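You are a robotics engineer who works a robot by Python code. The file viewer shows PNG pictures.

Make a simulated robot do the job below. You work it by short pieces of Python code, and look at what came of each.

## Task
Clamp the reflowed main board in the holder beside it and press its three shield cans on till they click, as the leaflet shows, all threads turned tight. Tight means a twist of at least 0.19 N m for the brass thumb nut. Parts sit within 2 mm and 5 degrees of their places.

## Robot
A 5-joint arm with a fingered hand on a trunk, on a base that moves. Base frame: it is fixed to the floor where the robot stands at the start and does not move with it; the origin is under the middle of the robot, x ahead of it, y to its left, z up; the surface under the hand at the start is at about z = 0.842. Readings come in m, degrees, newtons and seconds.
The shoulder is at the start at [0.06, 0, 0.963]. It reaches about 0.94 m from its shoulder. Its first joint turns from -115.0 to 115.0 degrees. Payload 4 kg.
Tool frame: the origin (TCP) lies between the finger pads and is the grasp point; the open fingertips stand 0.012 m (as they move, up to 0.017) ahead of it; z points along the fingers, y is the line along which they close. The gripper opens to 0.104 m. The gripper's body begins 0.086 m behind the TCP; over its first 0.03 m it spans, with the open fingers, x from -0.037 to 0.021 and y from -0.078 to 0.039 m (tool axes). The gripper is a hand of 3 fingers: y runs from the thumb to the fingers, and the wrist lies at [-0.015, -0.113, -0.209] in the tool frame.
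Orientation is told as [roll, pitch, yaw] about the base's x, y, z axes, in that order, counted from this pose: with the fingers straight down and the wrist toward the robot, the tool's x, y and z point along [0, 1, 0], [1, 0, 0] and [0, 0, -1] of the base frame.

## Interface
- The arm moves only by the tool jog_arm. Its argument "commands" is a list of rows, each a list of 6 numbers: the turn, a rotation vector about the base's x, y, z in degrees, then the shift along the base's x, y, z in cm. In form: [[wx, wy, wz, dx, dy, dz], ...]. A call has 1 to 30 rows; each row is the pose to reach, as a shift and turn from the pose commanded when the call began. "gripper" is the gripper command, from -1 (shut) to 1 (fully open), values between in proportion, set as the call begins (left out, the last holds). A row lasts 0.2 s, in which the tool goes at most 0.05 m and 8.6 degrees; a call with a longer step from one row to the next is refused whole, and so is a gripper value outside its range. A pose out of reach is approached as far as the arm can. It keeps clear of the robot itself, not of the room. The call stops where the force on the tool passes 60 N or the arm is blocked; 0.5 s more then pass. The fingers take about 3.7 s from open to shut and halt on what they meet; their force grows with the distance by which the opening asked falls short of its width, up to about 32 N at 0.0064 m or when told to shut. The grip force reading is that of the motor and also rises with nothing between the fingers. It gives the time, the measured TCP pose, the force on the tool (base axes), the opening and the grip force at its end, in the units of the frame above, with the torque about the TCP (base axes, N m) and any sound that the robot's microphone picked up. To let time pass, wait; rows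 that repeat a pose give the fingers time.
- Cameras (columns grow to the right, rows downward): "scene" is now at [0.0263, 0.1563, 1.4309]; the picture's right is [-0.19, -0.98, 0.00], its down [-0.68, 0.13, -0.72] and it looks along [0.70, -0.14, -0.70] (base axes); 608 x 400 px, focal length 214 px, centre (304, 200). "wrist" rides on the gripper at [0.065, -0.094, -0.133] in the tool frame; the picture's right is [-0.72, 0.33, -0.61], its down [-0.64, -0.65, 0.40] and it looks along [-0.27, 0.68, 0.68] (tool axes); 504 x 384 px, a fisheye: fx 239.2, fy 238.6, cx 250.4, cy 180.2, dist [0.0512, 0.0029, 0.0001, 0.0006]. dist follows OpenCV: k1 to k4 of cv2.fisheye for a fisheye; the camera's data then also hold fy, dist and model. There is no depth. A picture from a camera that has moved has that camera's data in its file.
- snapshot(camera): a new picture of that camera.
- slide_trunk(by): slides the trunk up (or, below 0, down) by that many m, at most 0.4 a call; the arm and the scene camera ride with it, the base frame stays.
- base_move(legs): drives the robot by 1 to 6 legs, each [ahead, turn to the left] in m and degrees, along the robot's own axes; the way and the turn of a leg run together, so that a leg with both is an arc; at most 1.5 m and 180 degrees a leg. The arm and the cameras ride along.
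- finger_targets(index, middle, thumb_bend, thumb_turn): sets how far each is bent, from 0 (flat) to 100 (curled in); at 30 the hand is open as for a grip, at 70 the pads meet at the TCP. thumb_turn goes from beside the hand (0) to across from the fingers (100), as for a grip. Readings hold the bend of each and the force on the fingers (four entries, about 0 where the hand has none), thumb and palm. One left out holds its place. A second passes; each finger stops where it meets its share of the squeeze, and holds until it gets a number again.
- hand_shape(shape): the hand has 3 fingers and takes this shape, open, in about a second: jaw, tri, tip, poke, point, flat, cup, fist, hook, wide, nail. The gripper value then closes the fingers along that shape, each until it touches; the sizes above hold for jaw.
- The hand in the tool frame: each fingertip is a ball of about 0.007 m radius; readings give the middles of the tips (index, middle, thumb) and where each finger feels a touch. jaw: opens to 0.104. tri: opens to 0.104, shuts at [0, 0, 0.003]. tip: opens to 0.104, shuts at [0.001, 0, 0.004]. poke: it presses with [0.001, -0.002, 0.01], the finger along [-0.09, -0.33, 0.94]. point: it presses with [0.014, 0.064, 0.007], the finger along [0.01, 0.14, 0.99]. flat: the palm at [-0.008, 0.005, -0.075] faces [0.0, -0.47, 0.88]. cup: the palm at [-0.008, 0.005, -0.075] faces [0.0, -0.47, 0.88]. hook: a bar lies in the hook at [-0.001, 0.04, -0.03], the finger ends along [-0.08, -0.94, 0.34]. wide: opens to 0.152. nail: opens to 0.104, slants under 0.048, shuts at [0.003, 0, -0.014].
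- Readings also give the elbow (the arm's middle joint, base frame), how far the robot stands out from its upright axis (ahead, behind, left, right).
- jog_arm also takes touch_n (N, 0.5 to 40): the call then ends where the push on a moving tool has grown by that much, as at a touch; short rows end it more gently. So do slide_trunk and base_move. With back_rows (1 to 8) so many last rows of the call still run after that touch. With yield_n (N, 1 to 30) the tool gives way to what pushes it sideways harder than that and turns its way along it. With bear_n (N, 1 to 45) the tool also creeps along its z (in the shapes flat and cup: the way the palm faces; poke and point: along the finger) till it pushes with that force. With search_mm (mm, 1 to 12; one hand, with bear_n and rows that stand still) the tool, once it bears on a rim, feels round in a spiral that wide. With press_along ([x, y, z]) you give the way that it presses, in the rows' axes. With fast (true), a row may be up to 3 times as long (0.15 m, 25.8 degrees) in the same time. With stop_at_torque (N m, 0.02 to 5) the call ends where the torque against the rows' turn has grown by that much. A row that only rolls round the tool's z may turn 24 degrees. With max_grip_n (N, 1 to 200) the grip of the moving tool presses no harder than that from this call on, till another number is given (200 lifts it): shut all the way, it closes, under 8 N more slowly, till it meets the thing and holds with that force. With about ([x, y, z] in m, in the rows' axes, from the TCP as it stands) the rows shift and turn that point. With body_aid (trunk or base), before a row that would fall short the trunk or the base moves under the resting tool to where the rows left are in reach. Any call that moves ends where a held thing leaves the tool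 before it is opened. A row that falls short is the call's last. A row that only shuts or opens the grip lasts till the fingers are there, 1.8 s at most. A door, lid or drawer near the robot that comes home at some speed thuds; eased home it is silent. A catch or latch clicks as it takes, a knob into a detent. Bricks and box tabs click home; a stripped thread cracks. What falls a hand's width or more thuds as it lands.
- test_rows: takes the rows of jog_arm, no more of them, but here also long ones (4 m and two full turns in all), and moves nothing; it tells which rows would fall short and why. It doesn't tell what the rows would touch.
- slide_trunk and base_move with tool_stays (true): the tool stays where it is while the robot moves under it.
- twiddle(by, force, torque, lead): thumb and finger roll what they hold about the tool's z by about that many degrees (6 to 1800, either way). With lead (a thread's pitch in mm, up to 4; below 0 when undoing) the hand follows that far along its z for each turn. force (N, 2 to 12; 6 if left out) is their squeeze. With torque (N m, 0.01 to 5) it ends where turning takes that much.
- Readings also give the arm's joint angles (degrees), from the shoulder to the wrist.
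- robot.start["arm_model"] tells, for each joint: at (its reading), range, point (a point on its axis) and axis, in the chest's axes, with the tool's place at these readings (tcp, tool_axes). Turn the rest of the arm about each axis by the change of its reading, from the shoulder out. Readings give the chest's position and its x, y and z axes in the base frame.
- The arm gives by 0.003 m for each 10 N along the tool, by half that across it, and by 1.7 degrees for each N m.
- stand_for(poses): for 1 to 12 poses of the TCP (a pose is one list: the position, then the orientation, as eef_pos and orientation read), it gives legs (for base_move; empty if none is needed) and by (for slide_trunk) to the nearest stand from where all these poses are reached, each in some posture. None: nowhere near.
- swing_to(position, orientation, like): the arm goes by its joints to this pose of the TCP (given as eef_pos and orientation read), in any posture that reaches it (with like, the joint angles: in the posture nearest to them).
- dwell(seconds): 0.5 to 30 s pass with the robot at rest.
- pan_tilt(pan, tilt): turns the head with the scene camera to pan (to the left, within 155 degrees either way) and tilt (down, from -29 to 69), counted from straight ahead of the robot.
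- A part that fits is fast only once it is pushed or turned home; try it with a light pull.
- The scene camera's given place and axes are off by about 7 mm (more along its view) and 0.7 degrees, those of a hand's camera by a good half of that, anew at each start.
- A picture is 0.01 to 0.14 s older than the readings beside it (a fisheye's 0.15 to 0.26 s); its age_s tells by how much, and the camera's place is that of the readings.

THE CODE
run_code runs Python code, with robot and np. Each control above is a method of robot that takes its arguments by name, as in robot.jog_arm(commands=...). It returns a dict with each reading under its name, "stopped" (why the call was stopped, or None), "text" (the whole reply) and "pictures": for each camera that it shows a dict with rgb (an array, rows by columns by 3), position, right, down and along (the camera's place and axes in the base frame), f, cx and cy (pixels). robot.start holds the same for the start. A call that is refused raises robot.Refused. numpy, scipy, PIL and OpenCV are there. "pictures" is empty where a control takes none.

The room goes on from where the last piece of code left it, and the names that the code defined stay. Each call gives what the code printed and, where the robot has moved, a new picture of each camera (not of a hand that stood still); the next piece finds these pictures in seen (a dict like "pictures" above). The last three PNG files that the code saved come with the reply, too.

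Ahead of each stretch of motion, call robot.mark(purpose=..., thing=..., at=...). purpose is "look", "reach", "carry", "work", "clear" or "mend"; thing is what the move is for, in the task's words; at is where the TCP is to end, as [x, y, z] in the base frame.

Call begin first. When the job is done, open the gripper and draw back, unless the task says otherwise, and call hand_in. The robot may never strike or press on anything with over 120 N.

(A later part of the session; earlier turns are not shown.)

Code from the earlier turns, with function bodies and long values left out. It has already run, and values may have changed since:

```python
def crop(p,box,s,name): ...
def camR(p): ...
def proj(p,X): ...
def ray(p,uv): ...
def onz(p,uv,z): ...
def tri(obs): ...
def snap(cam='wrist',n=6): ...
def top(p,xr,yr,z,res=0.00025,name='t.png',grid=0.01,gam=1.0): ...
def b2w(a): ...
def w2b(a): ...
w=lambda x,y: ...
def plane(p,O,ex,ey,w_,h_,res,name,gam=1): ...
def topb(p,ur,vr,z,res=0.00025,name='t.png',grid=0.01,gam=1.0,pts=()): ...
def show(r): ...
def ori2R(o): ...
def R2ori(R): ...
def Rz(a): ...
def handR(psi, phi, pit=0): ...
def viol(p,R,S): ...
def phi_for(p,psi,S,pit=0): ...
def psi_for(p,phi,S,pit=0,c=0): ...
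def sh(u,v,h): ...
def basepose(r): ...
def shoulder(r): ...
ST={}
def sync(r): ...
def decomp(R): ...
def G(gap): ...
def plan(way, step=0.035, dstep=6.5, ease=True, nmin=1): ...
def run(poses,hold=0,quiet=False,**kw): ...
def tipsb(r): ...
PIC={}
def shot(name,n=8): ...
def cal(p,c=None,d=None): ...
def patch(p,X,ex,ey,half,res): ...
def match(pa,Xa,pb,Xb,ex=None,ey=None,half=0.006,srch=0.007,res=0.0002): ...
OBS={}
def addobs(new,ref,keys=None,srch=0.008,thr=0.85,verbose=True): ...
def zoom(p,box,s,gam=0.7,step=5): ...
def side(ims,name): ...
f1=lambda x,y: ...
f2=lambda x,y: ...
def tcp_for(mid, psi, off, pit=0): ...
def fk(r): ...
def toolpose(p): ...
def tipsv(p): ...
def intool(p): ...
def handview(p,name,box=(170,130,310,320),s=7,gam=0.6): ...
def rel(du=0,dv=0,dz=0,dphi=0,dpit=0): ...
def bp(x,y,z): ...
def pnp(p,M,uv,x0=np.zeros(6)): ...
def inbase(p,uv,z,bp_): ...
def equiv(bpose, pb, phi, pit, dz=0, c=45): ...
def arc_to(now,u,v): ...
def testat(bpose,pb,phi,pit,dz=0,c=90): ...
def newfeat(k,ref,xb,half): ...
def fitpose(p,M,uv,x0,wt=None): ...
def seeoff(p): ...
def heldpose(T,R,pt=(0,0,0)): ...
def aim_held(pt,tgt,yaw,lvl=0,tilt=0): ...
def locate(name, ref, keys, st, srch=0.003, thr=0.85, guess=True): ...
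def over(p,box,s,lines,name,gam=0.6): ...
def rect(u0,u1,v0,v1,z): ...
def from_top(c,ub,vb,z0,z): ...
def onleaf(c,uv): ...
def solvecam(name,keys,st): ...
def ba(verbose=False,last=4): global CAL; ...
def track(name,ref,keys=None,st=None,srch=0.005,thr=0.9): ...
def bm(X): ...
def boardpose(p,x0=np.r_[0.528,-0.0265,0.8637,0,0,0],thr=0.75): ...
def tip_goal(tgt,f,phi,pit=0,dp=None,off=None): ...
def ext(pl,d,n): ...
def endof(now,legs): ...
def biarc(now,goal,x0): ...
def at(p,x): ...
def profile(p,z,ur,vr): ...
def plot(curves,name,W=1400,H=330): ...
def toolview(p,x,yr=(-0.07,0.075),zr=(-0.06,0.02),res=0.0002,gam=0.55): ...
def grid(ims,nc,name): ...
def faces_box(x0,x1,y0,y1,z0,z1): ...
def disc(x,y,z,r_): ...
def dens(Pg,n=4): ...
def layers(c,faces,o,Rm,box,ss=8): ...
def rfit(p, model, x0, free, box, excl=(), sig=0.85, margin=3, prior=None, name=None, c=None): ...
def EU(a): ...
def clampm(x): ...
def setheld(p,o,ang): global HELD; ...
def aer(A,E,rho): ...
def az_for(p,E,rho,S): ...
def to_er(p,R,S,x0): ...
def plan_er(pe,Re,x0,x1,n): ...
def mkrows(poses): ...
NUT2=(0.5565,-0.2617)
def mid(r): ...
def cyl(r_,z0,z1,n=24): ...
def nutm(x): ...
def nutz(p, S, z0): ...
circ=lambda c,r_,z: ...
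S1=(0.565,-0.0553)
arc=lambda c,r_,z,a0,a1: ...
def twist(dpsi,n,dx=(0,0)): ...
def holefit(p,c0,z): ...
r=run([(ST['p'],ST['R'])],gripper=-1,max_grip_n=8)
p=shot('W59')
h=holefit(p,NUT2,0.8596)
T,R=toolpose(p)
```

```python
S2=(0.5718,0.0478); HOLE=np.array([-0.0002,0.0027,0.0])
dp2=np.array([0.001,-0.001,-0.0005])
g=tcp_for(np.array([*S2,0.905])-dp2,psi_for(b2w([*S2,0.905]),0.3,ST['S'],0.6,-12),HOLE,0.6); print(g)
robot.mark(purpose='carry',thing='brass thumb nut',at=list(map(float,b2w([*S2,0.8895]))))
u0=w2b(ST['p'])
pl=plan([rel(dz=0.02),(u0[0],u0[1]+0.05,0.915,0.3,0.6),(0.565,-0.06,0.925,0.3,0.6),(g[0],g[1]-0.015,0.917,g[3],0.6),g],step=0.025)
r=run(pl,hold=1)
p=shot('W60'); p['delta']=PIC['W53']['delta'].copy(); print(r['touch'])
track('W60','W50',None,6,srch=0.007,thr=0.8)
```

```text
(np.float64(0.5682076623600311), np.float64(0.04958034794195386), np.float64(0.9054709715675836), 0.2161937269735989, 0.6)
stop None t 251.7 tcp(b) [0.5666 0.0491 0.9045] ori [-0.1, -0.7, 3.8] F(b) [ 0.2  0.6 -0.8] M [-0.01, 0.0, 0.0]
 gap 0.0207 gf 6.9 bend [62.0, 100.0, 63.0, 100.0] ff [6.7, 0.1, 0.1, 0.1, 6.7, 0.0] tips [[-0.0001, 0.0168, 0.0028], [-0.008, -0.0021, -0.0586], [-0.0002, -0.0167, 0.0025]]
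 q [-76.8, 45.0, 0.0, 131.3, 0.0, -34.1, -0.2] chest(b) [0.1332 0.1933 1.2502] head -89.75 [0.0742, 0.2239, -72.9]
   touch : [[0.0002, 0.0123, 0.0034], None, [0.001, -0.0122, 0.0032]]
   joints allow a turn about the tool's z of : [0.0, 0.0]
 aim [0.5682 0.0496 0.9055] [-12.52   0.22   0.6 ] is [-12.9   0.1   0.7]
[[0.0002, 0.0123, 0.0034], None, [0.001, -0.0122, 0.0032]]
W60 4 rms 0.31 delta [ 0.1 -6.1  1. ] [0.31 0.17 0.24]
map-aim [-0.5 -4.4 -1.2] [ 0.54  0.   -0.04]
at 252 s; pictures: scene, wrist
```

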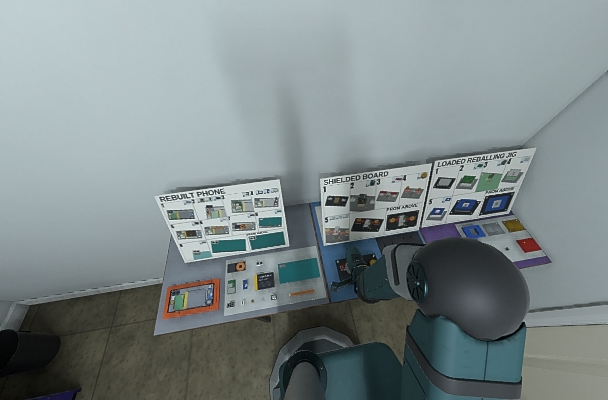

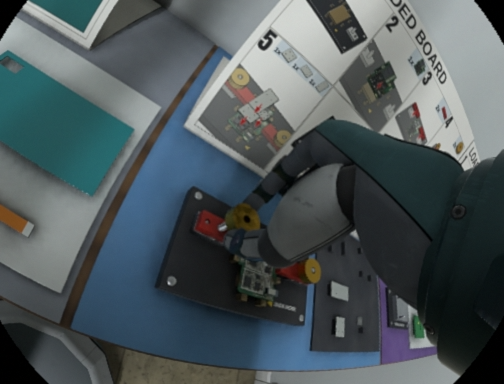

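```python
def nutchk(p,S,name='a.png',zt=0.0):
    T,R=toolpose(p); z=at(p,[0,0.0018,zt])[2]; h=holefit(p,at(p,[0,0.0018,zt]),z); print('hole',h,'tool',R.T@(b2w(h)-T),'off',(h[:2]-S)*1e3)
    i1=over(p,(190,185,280,265),9,[(circ(S,0.0025,0.8852),'cyan'),([(*S,0.8715),(*S,z)],'lime'),(circ(h,0.013,z),'magenta')],None,0.6)
    side([i1,zoom(p,(190,185,280,265),9,0.6,step=1000)],name); return h
print([k for k in OBS if 'W60' in OBS[k]])
h=nutchk(p,S2)
for n in ('W45','W46','W47','W48'):
    print(n,PIC[n]['r']['fingertips']); nutchk(PIC[n],S1,'b.png' if n=='W46' else 'x.jpg')
```

```text
['scrNR', 'jack', 'scrNL', 'scrFL']
hole [0.5707 0.044  0.9043] tool [-0.0005  0.0031  0.    ] off [-1.0937 -3.8122]
W45 [[-0.0004, 0.0156, 0.0038], [-0.008, -0.003, -0.058], [0.0001, -0.0194, 0.0027]]
hole [ 0.5633 -0.0541  0.904 ] tool [-0.001   0.0007 -0.    ] off [-1.7177  1.1925]
W46 [[-0.0004, 0.0156, 0.0038], [-0.0075, -0.0024, -0.0585], [0.0013, -0.0194, 0.003]]
hole [ 0.5655 -0.054   0.8946] tool [ 0.0004 -0.0002 -0.    ] off [0.5284 1.3048]
W47 [[-0.0004, 0.0156, 0.0038], [-0.0075, -0.0024, -0.0585], [0.0003, -0.0186, 0.003]]
hole [ 0.5644 -0.0556  0.8895] tool [-0.0015  0.0001 -0.    ] off [-0.5537 -0.3252]
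W48 [[-0.0004, 0.0156, 0.0038], [-0.0075, -0.0024, -0.0585], [0.0003, -0.0186, 0.003]]
hole [ 0.5646 -0.056   0.8891] tool [-0.0017  0.0004 -0.    ] off [-0.3588 -0.7455]
at 252 s; pictures: a.png, b.png
```

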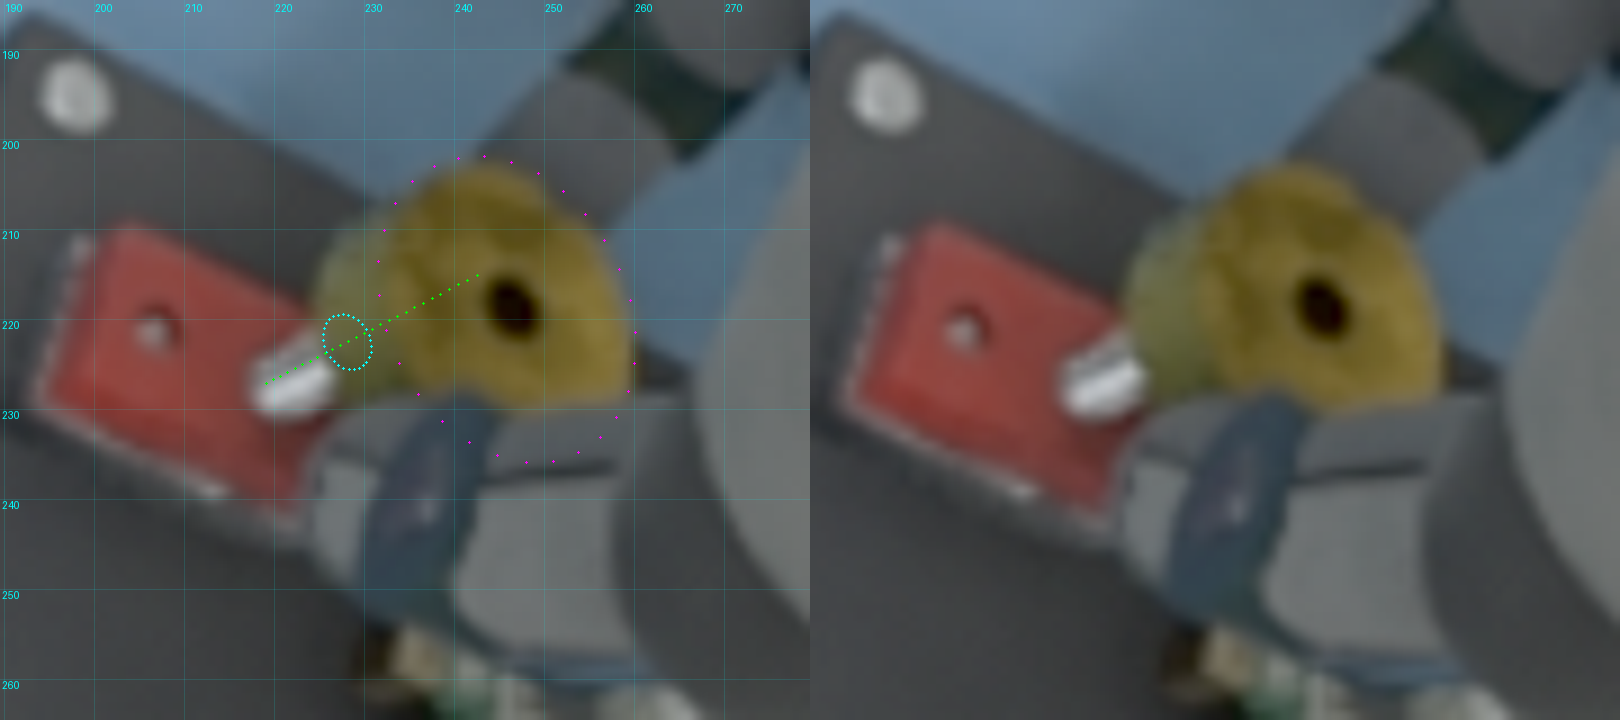

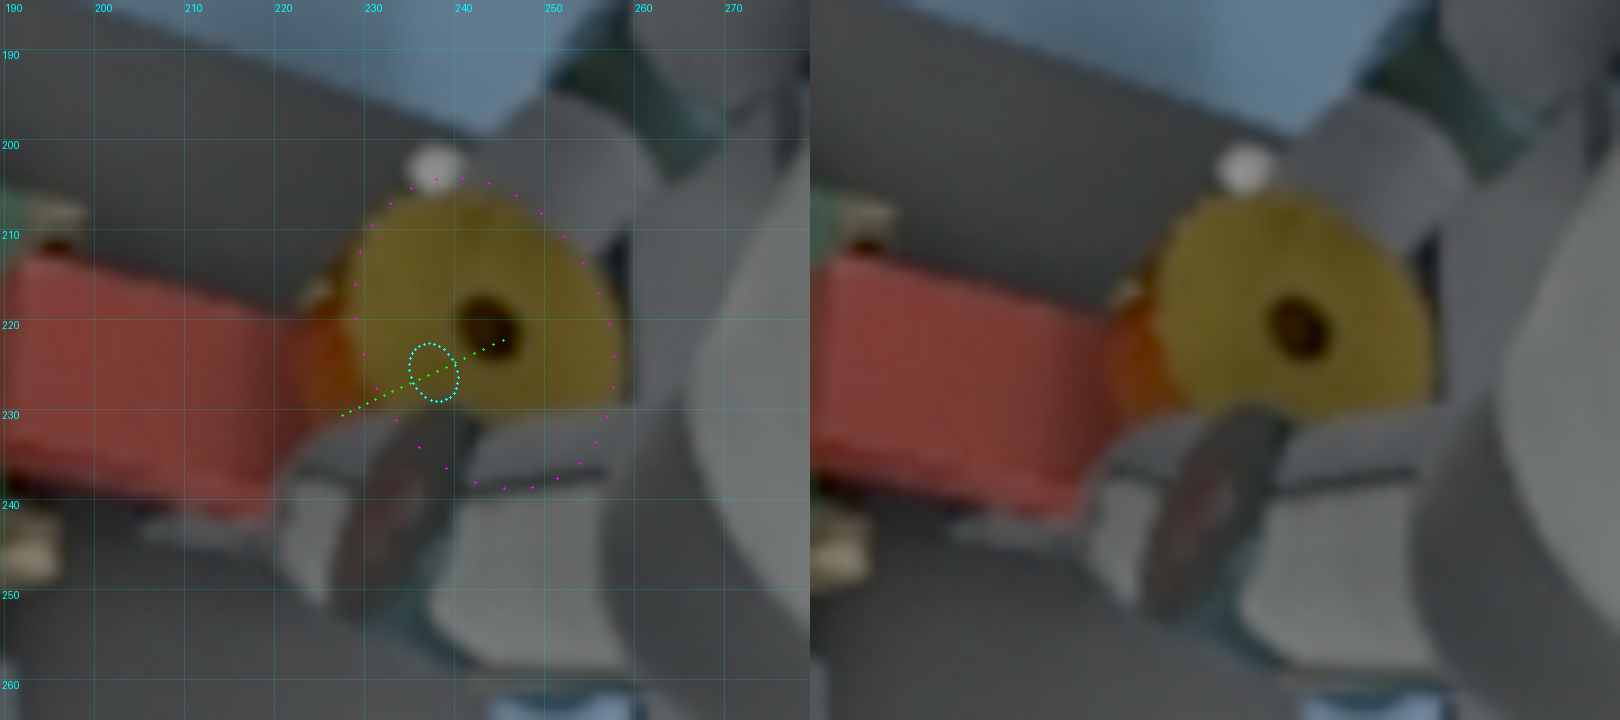

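```python
for n in ('W57','W59','W60','W45'):
    q=PIC[n]; h0=holefit(q,at(q,[0,0.0018,0]),at(q,[0,0.0018,0])[2])
    ex={'W57':[(215,238),(270,238),(270,270),(215,270)],'W59':[(215,227),(270,227),(270,270),(215,270)],'W60':[(215,227),(270,227),(270,270),(215,270)],'W45':[(215,229),(270,229),(270,270),(215,270)]}[n]
    exs=[ex]+([[(210,200),(223,200),(223,240),(210,240)]] if n=='W60' else [])
    print(n,end=' '); x=rfit(q,nutm,np.r_[h0,0,0,0.013,0.009],{0:2e-4,1:2e-4,3:1,4:1},(212,192,270,245),excl=exs,margin=2,name='a.png' if n=='W60' else None)
side([zoom(PIC[n],(215,195,270,245),10,0.6,step=1000) for n in ('W59','W60','W45')],'b.png')
```

```text
W57 rms 1.61 x [ 0.5566 -0.2614  0.8602  0.6988  2.0078  0.013   0.009 ] sd [0.     0.     0.2422 0.3087]
W59 rms 3.14 x [ 0.5597 -0.2615  0.8603  1.3825  2.9875  0.013   0.009 ] sd [0.     0.     0.3134 0.5932]
W60 rms 5.12 x [0.5706 0.0436 0.9043 0.0826 4.4139 0.013  0.009 ] sd [0.     0.     0.4402 0.5635]
W45 rms 4.41 x [ 0.5632 -0.0541  0.904   2.0639  1.2661  0.013   0.009 ] sd [0.     0.     0.5485 0.5452]
at 252 s; pictures: a.png, b.png
```

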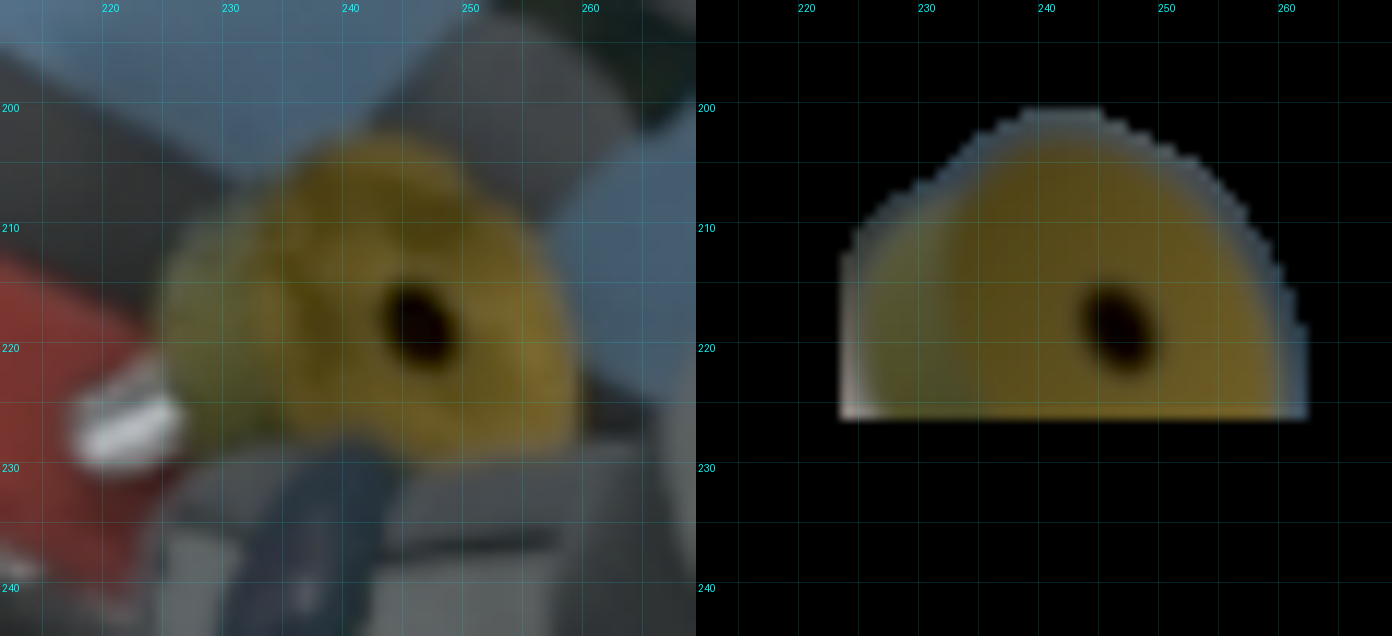

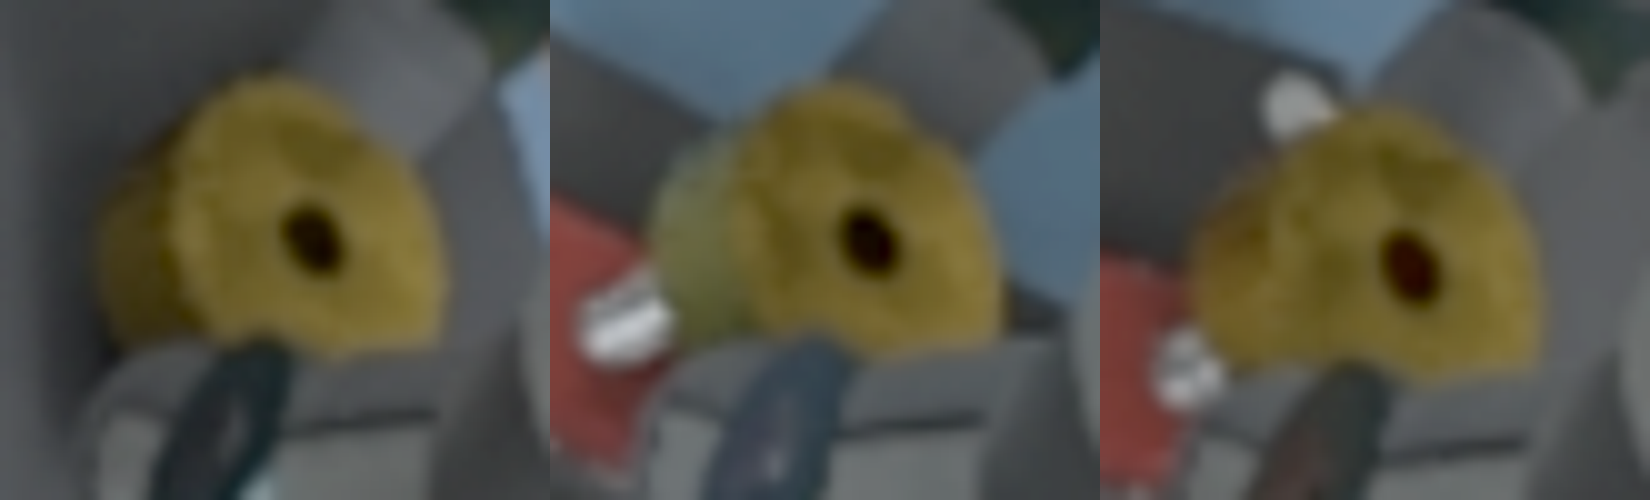

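```python
r=run(plan([rel(0.0009,0.0037,-0.0035)],step=0.002,ease=False),hold=1,quiet=True)
p=shot('W61'); track('W61','W60',None,6); h=nutchk(p,S2)
```

```text
W61 4 rms 0.38 delta [-0.6 -6.1  1.6] [0.3  0.21 0.33]
map-aim [-0.6 -4.6 -0.6] [ 0.54 -0.03  0.01]
hole [0.5707 0.0477 0.9014] tool [-0.0005  0.0023  0.    ] off [-1.1391 -0.1259]
at 253 s; pictures: scene, wrist, a.png
```

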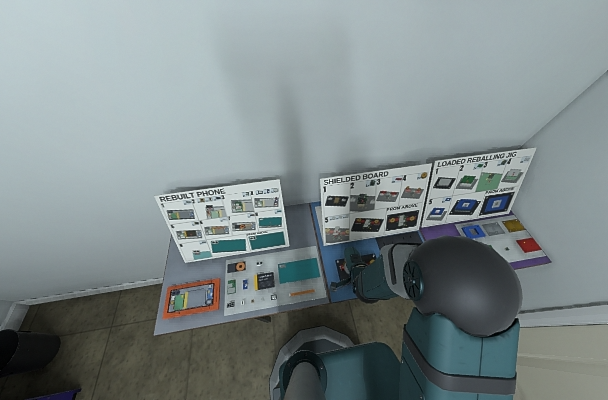

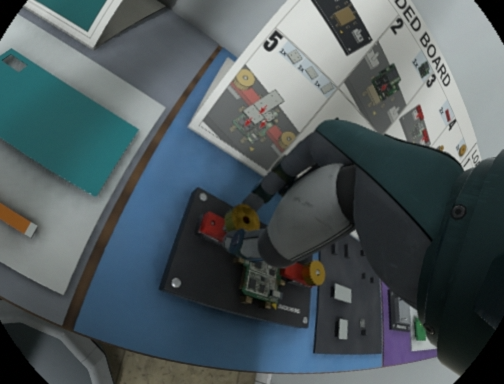

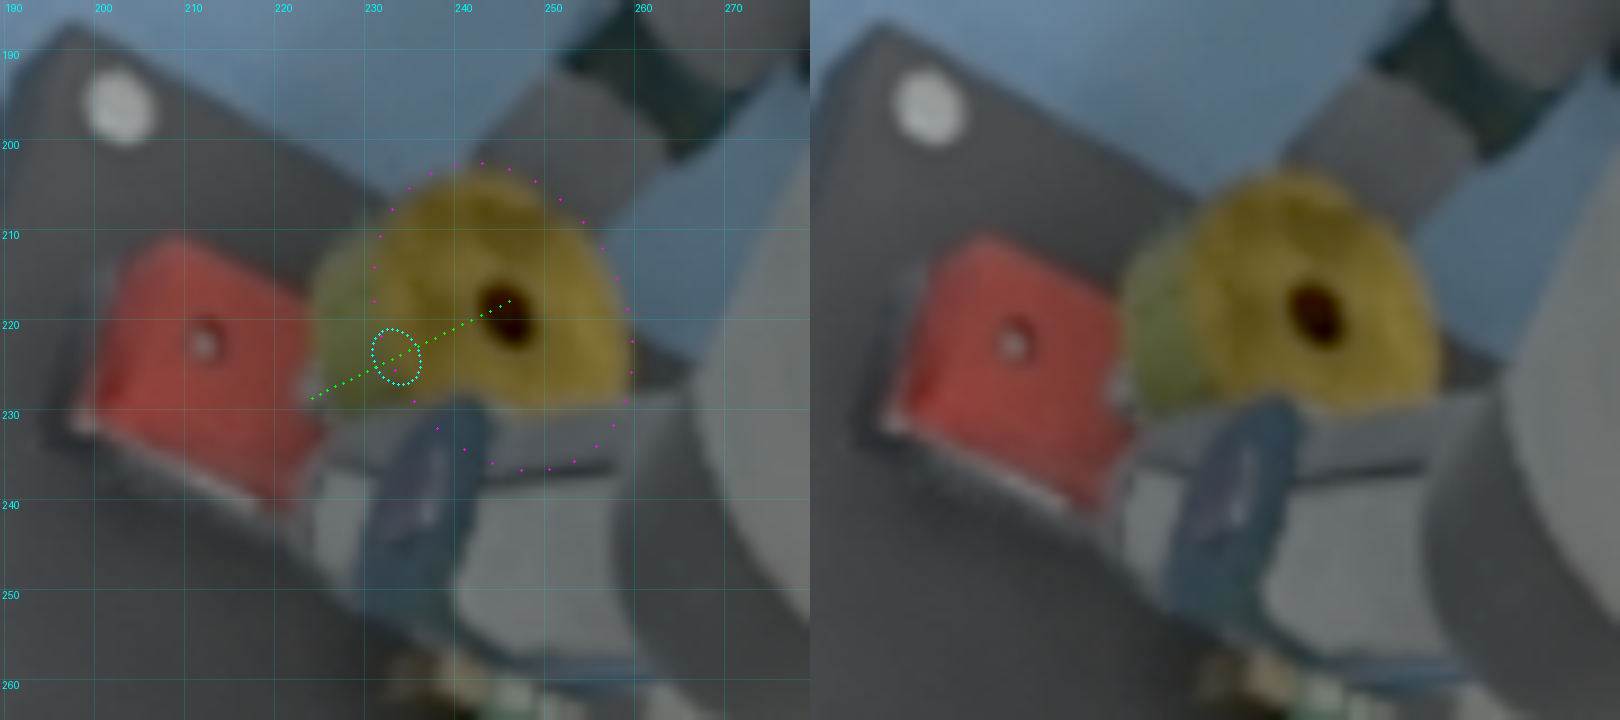

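```python
pl=ext(plan([rel(0.0006,0,-0.001)],ease=False),(0,0,-0.0017),7)
r=run(pl,hold=1,touch_n=3)
p=shot('W62'); track('W62','W61',None,6); h=nutchk(p,S2); print(nutz(p,S2,0.89))
```

```text
(synced)
stop stopped in row 4: the force on the tool changed by as much as was asked; the commanded pose now lies on the row's line, as far along as the tool got t 253.9 tcp(b) [0.5686 0.0533 0.8994] ori [-0.1, -0.8, 4.4] F(b) [-0.8  0.1  1.1] M [0.0, 0.01, 0.03]
 gap 0.0209 gf 7.2 bend [62.0, 100.0, 63.0, 100.0] ff [7.0, 0.1, 0.0, 0.1, 7.2, 0.1] tips [[-0.0001, 0.0168, 0.0028], [-0.008, -0.0021, -0.0586], [-0.0002, -0.0167, 0.0025]]
 q [-77.3, 46.0, 0.0, 130.8, 0.0, -34.5, -0.2] chest(b) [0.133  0.1933 1.2501] head -89.75 [0.0742, 0.2239, -72.9]
   touch : [[0.0001, 0.0137, 0.0039], None, [0.0009, -0.0123, 0.0031]]
   joints allow a turn about the tool's z of : [0.0, 0.0]
   stopped in row 4 : the force on the tool changed by as much as was asked; the commanded pose now lies on the row's line, as far along as the tool got
 aim [0.5697 0.0533 0.8891] [-12.03   0.22   0.6 ] is [-12.3   0.1   0.8]
W62 4 rms 0.31 delta [ 0.7 -5.8  0.6] [0.42 0.24 0.34]
map-aim [ 1.  -3.6 -0.3] [0.5  0.21 0.26]
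hole [0.5717 0.0487 0.8991] tool [-0.0005  0.0023  0.    ] off [-0.085   0.9275]
0.896
at 254 s; pictures: scene, wrist, a.png
```

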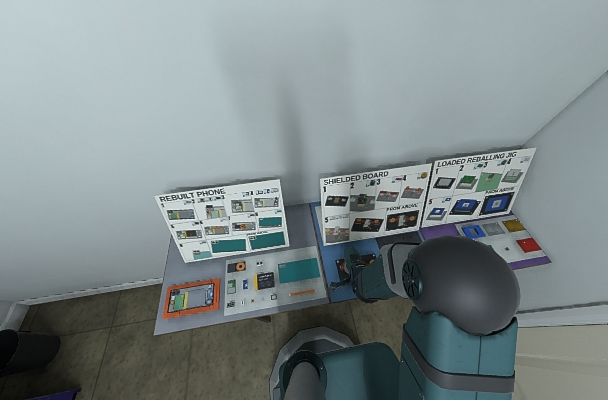

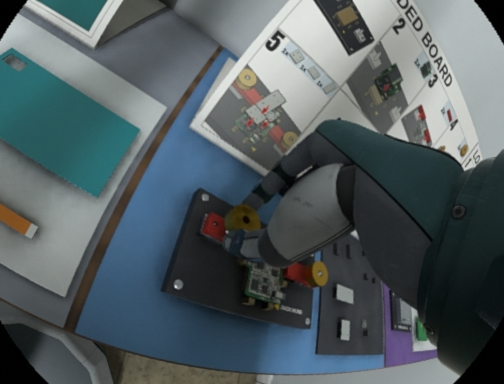

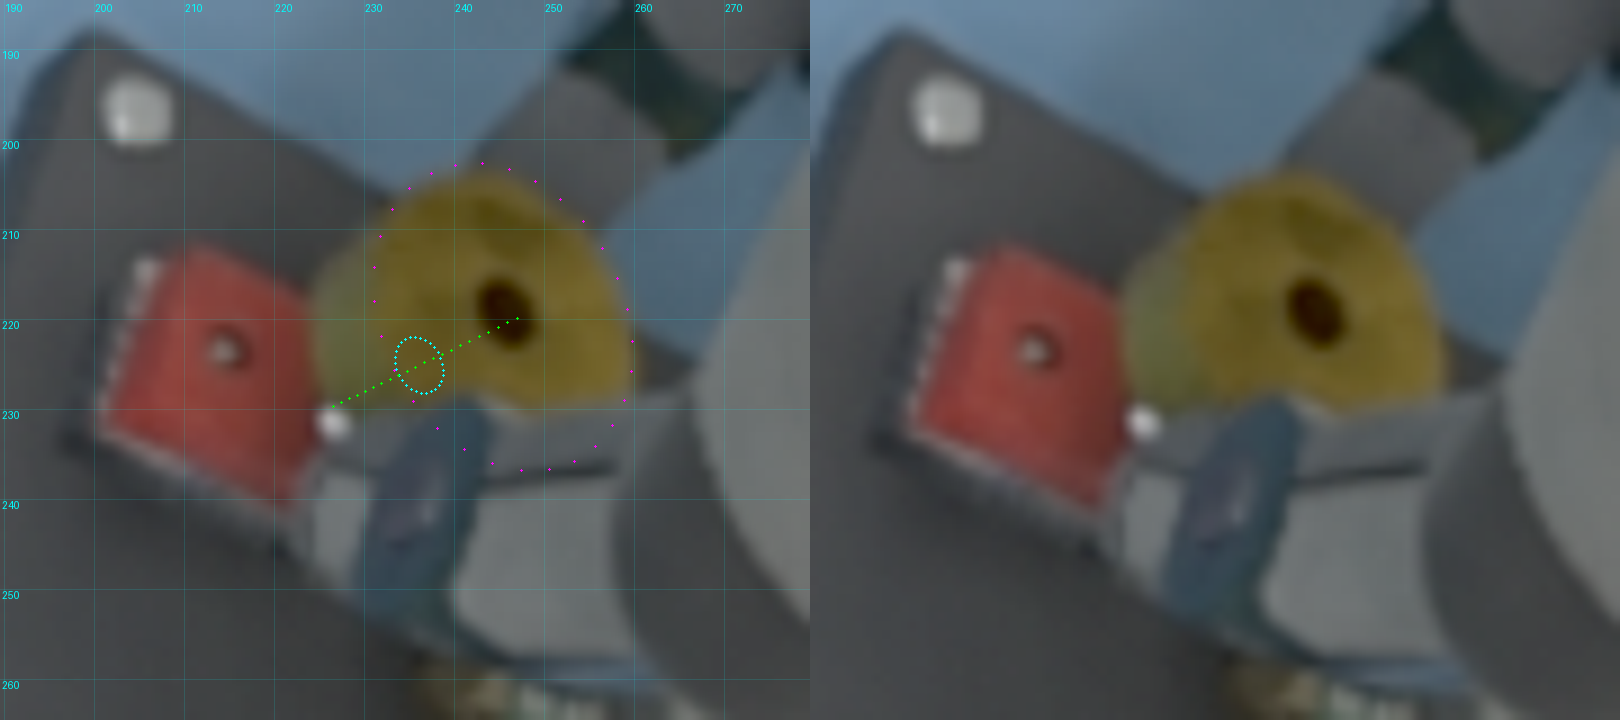

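```python
pl=ext([],(-0.00012,-0.0004,0),4)
r=run(pl,hold=3,bear_n=2)
p=shot('W63'); track('W63','W62',None,6); h=nutchk(p,S2); print(nutz(p,S2,h[2]))
```

```text
(synced)
stop None t 255.5 tcp(b) [0.5677 0.0502 0.8988] ori [-0.4, -0.6, 4.3] F(b) [ 1.  -0.4  0.6] M [0.0, -0.02, 0.02]
 gap 0.0209 gf 7.9 bend [62.0, 100.0, 63.0, 100.0] ff [7.2, 0.1, 0.1, 0.0, 6.8, 0.0] tips [[-0.0001, 0.0168, 0.0028], [-0.008, -0.0021, -0.0586], [-0.0002, -0.0167, 0.0025]]
 q [-77.0, 46.0, 0.0, 130.8, 0.0, -34.5, -0.4] chest(b) [0.1331 0.1933 1.2501] head -89.75 [0.0742, 0.2239, -73.0]
   mean force : [0.08, 0.95, 1.49]
   touch : [[-0.0001, 0.0133, 0.0034], None, [0.0014, -0.0116, 0.0035]]
   joints allow a turn about the tool's z of : [0.0, 0.0]
 aim [0.5681 0.0517 0.8994] [-12.44   0.1    0.8 ] is [-12.4   0.4   0.6]
W63 4 rms 0.31 delta [ 1.  -4.8  0.3] [0.27 0.29 0.31]
map-aim [ 1.1 -2.7 -0. ] [0.49 0.05 0.27]
hole [0.5707 0.0464 0.8988] tool [-0.0007  0.0022  0.    ] off [-1.094  -1.4402]
0.899
at 256 s; pictures: scene, wrist, a.png
```

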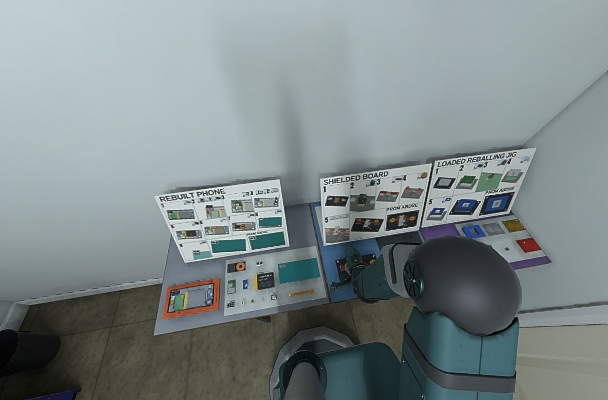

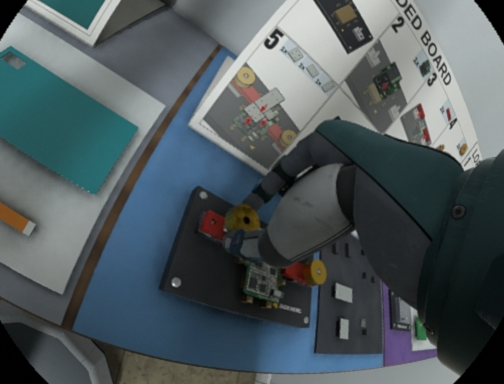

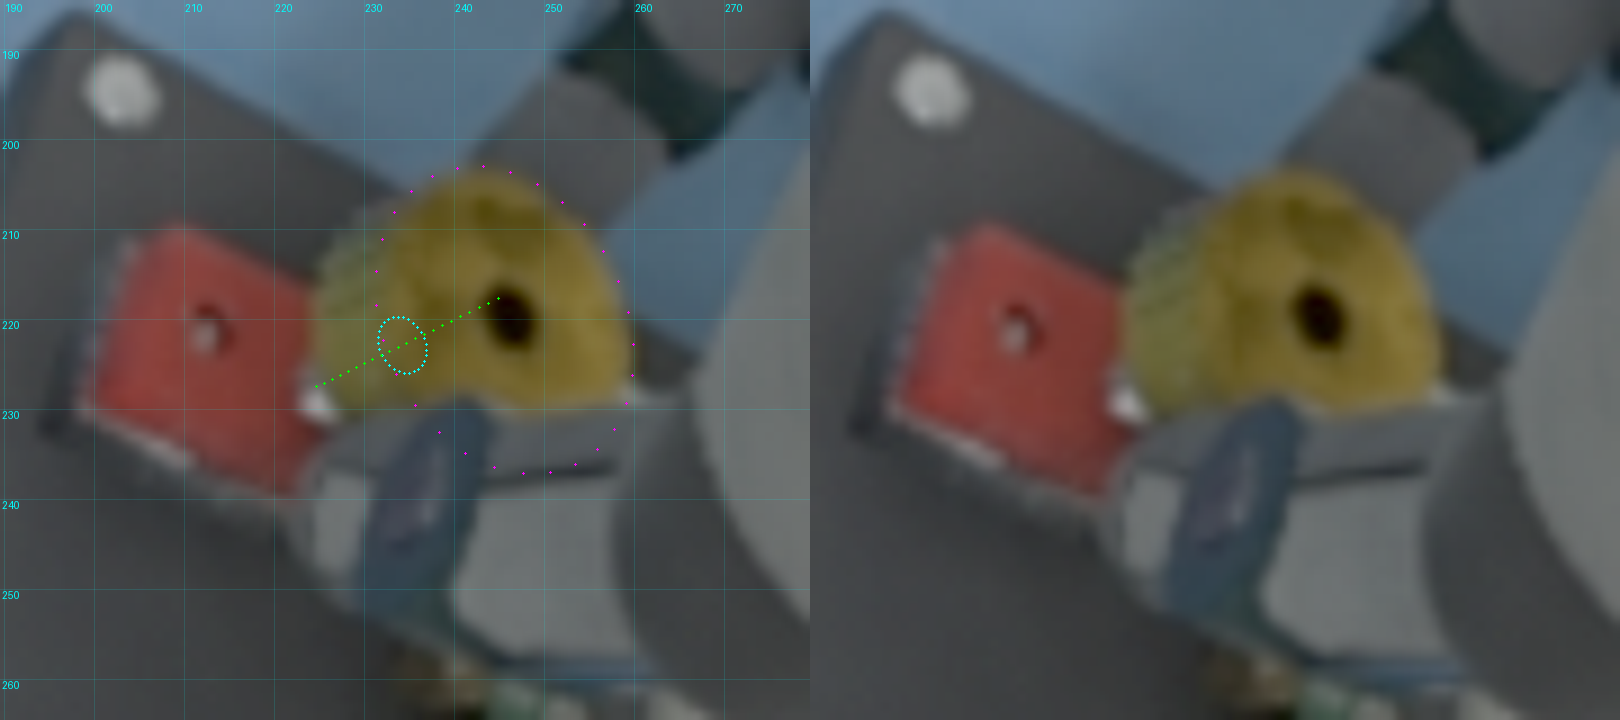

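```python
for n in ('W61','W62','W63'):
    q=PIC[n]; h0=holefit(q,at(q,[0,0.0018,0]),at(q,[0,0.0018,0])[2])
    exs=[[(215,227),(270,227),(270,270),(215,270)]]
    print(n,end=' '); x=rfit(q,nutm,np.r_[h0,0,0,0.013,0.009],{0:2e-4,1:2e-4,3:1,4:1},(212,192,270,245),excl=exs,margin=2)
ims=[]
for n in ('W51','W55','W53','W60'):
    q=PIC[n]; c_=proj(cal(q),b2w([*S2,0.878])).astype(int); 
    ims.append(over(q,(c_[0]-16,c_[1]-16,c_[0]+16,c_[1]+16),12,[(circ(S2,0.0025,0.8852)[::2],'cyan'),(circ(S2,0.0025,0.8715)[::2],'lime')],None,0.7))
side(ims,'a.png')
for n in ('W45','W46','W47','W48'): print(n,PIC[n]['r']['stopped'],PIC[n]['r']['force'],w2b(PIC[n]['r']['eef_pos']))
```

```text
W61 rms 3.97 x [ 0.5704  0.0476  0.9014 -1.3762  3.9832  0.013   0.009 ] sd [0.     0.     0.5318 0.5984]
W62 rms 3.4 x [ 0.5716  0.0489  0.8991 -3.4085 -0.5432  0.013   0.009 ] sd [0.     0.     0.5706 0.6125]
W63 rms 3.91 x [ 0.5706  0.0461  0.8988  3.8454 -0.555   0.013   0.009 ] sd [0.     0.     0.5108 0.6169]
W45 None [0.3, -0.1, -0.2] [ 0.562  -0.0522  0.9045]
W46 None [-0.1, -1.0, 0.4] [ 0.5647 -0.0532  0.8953]
W47 None [-1.5, -2.0, 1.2] [ 0.5639 -0.0529  0.8899]
W48 stopped in row 3: the force on the tool changed by as much as was asked; the commanded pose now lies on the row's line, as far along as the tool got [-1.0, -2.7, 0.6] [ 0.564  -0.0528  0.8896]
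at 256 s; pictures: a.png
```

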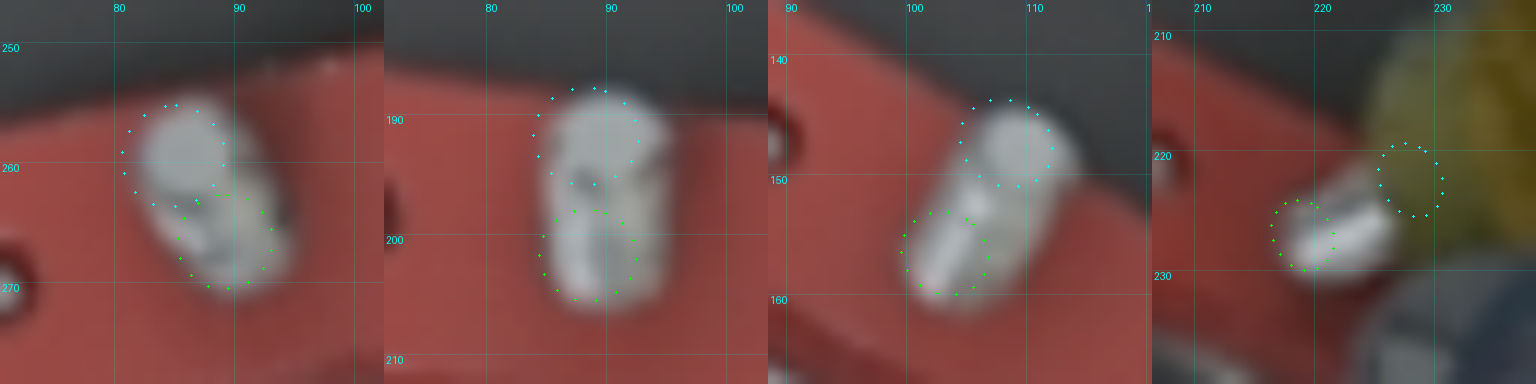

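```python
S2=(0.5716,0.0470)
pl=ext(ext([],(0.0003,0.00025,-0.0001),3),(0,0,-0.0012),9)
r=run(pl,hold=1,touch_n=4)
p=shot('W64'); track('W64','W63',None,6); h=nutchk(p,S2); print(nutz(p,S2,h[2]))
```

```text
(synced)
stop stopped in row 12: the force on the tool changed by as much as was asked; the commanded pose now lies on the row's line, as far along as the tool got t 258.5 tcp(b) [0.57   0.0509 0.8905] ori [-0.3, -0.6, 4.3] F(b) [ 0.1 -2.7 -0.8] M [-0.02, -0.04, 0.03]
 gap 0.021 gf 7.9 bend [61.0, 100.0, 63.0, 100.0] ff [6.7, 0.1, 0.0, 0.0, 6.2, 0.0] tips [[-0.0004, 0.0179, 0.0048], [-0.008, -0.0021, -0.0586], [-0.0002, -0.0167, 0.0025]]
 q [-77.1, 47.7, 0.0, 130.0, 0.0, -35.4, -0.3] chest(b) [0.1332 0.193  1.2501] head -89.75 [0.0742, 0.2239, -73.0]
   touch : [[-0.0015, 0.0131, 0.003], None, [0.0009, -0.0123, 0.0023]]
   joints allow a turn about the tool's z of : [0.0, 0.0]
   stopped in row 12 : the force on the tool changed by as much as was asked; the commanded pose now lies on the row's line, as far along as the tool got
 aim [0.5686 0.0509 0.8877] [-12.08   0.4    0.6 ] is [-12.4   0.3   0.6]
W64 4 rms 0.29 delta [-0.4 -5.3  0.5] [0.34 0.31 0.46]
map-aim [-0.2 -2.9 -0.7] [0.57 0.12 0.35]
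hole [0.5719 0.0462 0.8899] tool [-0.0013  0.0025 -0.    ] off [ 0.3483 -0.7643]
0.8906
at 258 s; pictures: scene, wrist, a.png
```

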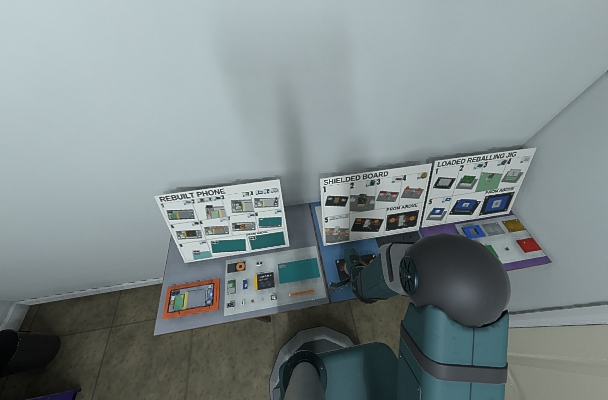

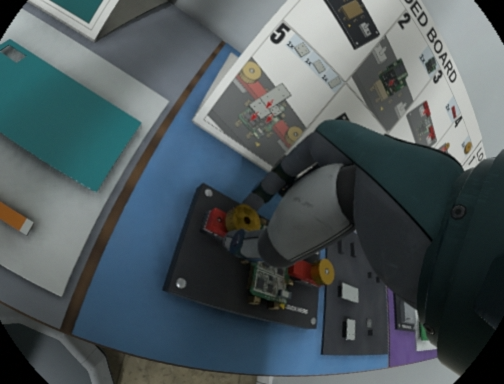

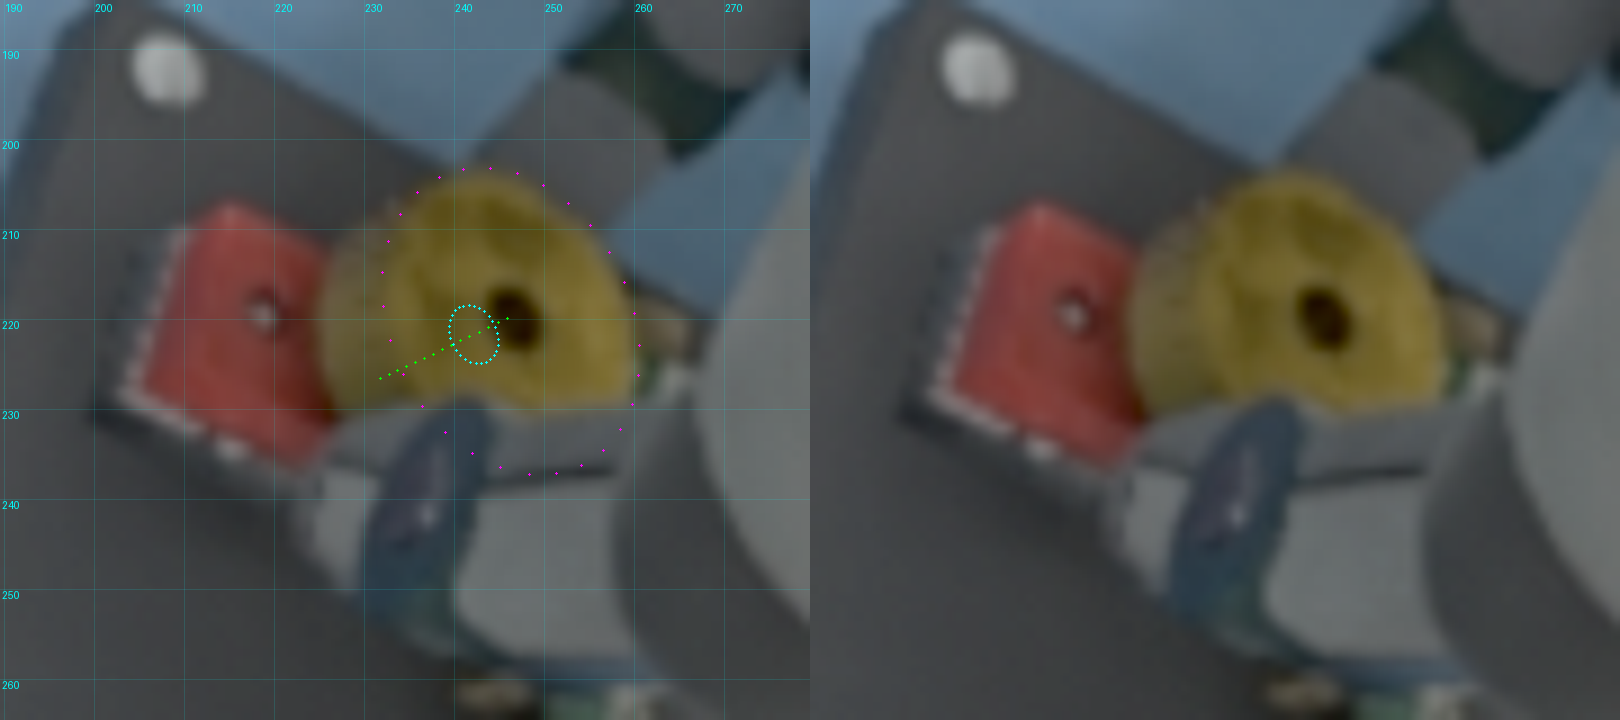

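```python
robot.mark(purpose='work',thing='brass thumb nut',at=list(map(float,b2w([*S2,0.885]))))
r=run(ext([],(-0.0002,-0.001,-0.0007),1),quiet=True); print(w2b(r['force']),w2b(r['eef_pos']))
r=robot.twiddle(by=1440,lead=1.0,force=7,torque=0.23)
print(r['text']); sync(r)
p=shot('W65'); track('W65','W64',None,6); h=nutchk(p,S2); print(nutz(p,S2,0.886)); print(tipsv(p))
```

```text
[ 1.9156 -2.6628  0.    ] [0.5698 0.0507 0.8902]
time_s: 316.9
eef_pos: [0.5317, 0.214, 0.8868]
orientation: [-0.2, -0.7, 4.4]
force: [0.5, 0.1, -0.4]
mean force: [0.76, 0.0, 0.19]
moment: [0.02, -0.02, 0.0]
finger_gap: 0.0232
grasp_force: 5.0
shape: tip
bend: [61.0, 97.0, 62.0, 100.0]
finger forces: [4.6, 0.0, 0.0, 0.0, 4.0, 0.1]
fingertips: [[0.0009, 0.0184, 0.0045], [-0.0088, -0.003, -0.054], [-0.0002, -0.0167, 0.0025]]
touch: [[-0.0009, 0.0142, 0.0033], -, [-0.0003, -0.0116, 0.0038]]
joint angles: [-77.2, 48.4, 0.0, 129.7, 0.0, -35.8, -0.4]
elbow: [0.3669, 0.1866, 1.447]
trunk travel left (down, up): [-0.763, 0.227]
robot x, y, heading: [0.0742, 0.2239, -72.9]
stands out: [0.286, 0.286, 0.482, 0.326]
chest position: [0.072, 0.2234, 1.2502]
chest axes: [[0.2915, -0.9566, 0.0], [0.9566, 0.2915, -0.0003], [0.0003, 0.0001, 1.0]]
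head pan, tilt: [79.9, 57.9]
fingers rolled: 1176.0
strokes: 27
stopped: the wrist has no room to roll
W65 4 rms 0.37 delta [ 0.9 -6.   1. ] [0.34 0.35 0.37]
map-aim [-1.3 -3.3 -0.3] [0.46 0.19 0.32]
hole [0.5696 0.0435 0.8865] tool [-0.0052  0.0013 -0.    ] off [-1.9645 -3.4935]
0.8865
[[0.5877 0.0459 0.8822]
 [0.5643 0.0408 0.9405]
 [0.5531 0.0522 0.8839]]
at 317 s; pictures: scene, wrist, a.png
```

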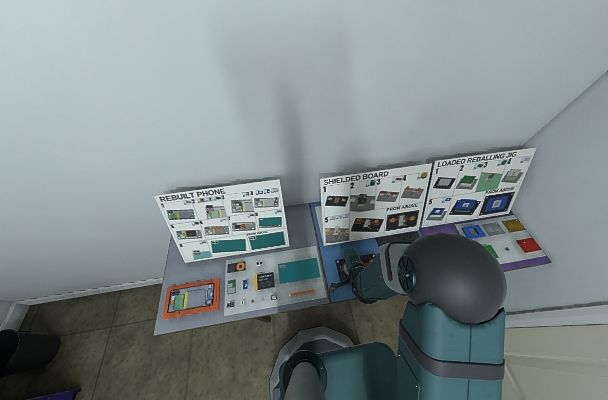

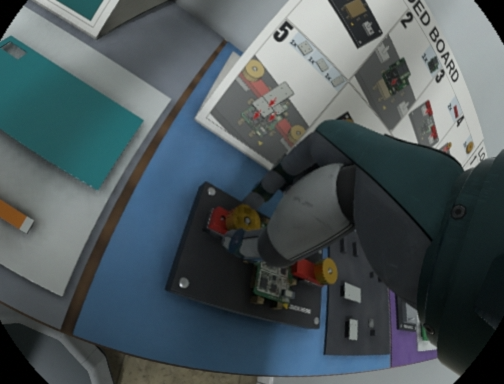

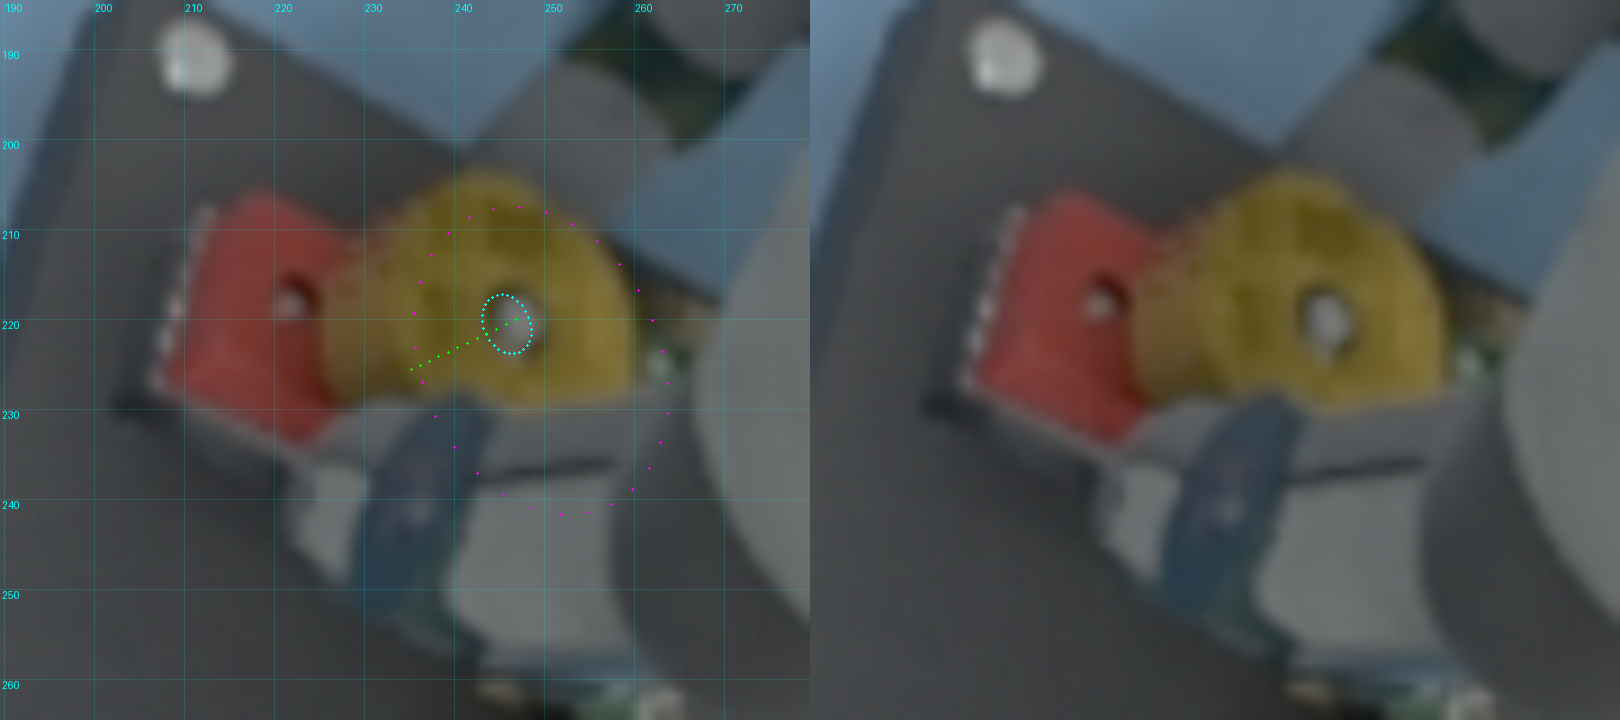

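```python
dp=w2b(ST['dp']); OFFN=np.array([0,-0.0008,0.0035])
r=run([(ST['p'],ST['R'])],gripper=G(0.036),quiet=True)
g=tcp_for(np.array([S2[0],S2[1]-0.0003,0.8795])-dp,10,OFFN,0.8); print(g)
r=run(plan([g],step=0.01,dstep=6.5),hold=1)
p=shot('W66'); track('W66','W65',None,6); t=tipsv(p); print(t,(t[0]+t[2])/2-[*S2,0.879]); T,R=toolpose(p); print(R.T@(b2w([*S2,0.879])-T))
```

```text
(np.float64(0.5734634052904661), np.float64(0.05111470139756214), np.float64(0.8831508064704802), 16.51474647188451, 0.8)
stop None t 319.9 tcp(b) [0.5711 0.0497 0.8828] ori [-16.5, -0.5, 26.8] F(b) [-0.3 -0.5 -0.7] M [0.02, 0.01, 0.01]
 gap 0.0371 gf 0.0 bend [56.0, 93.0, 56.0, 100.0] ff [0.1, 0.0, 0.1, 0.0, 0.0, 0.0] tips [[0.0002, 0.0251, 0.0039], [-0.0091, -0.0034, -0.0478], [-0.0001, -0.0261, 0.003]]
 q [-79.3, 49.8, 0.0, 130.1, 0.0, -40.4, -26.1] chest(b) [0.133  0.1933 1.2502] head -89.75 [0.0742, 0.2239, -72.9]
   joints allow a turn about the tool's z of : [0.0, 0.0]
 aim [0.5735 0.0511 0.8832] [10.   16.51  0.8 ] is [10.1 16.5  0.5]
W66 4 rms 0.3 delta [ 1.  -4.8  2.7] [0.5  0.41 0.26]
map-aim [-1.9 -3.2 -0.7] [0.56 0.53 0.28]
[[0.5964 0.0515 0.8788]
 [0.5671 0.0515 0.9309]
 [0.5461 0.0423 0.8794]] [-0.0003 -0.0001  0.0001]
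[ 0.0001 -0.0001  0.0035]
at 320 s; pictures: scene, wrist
```

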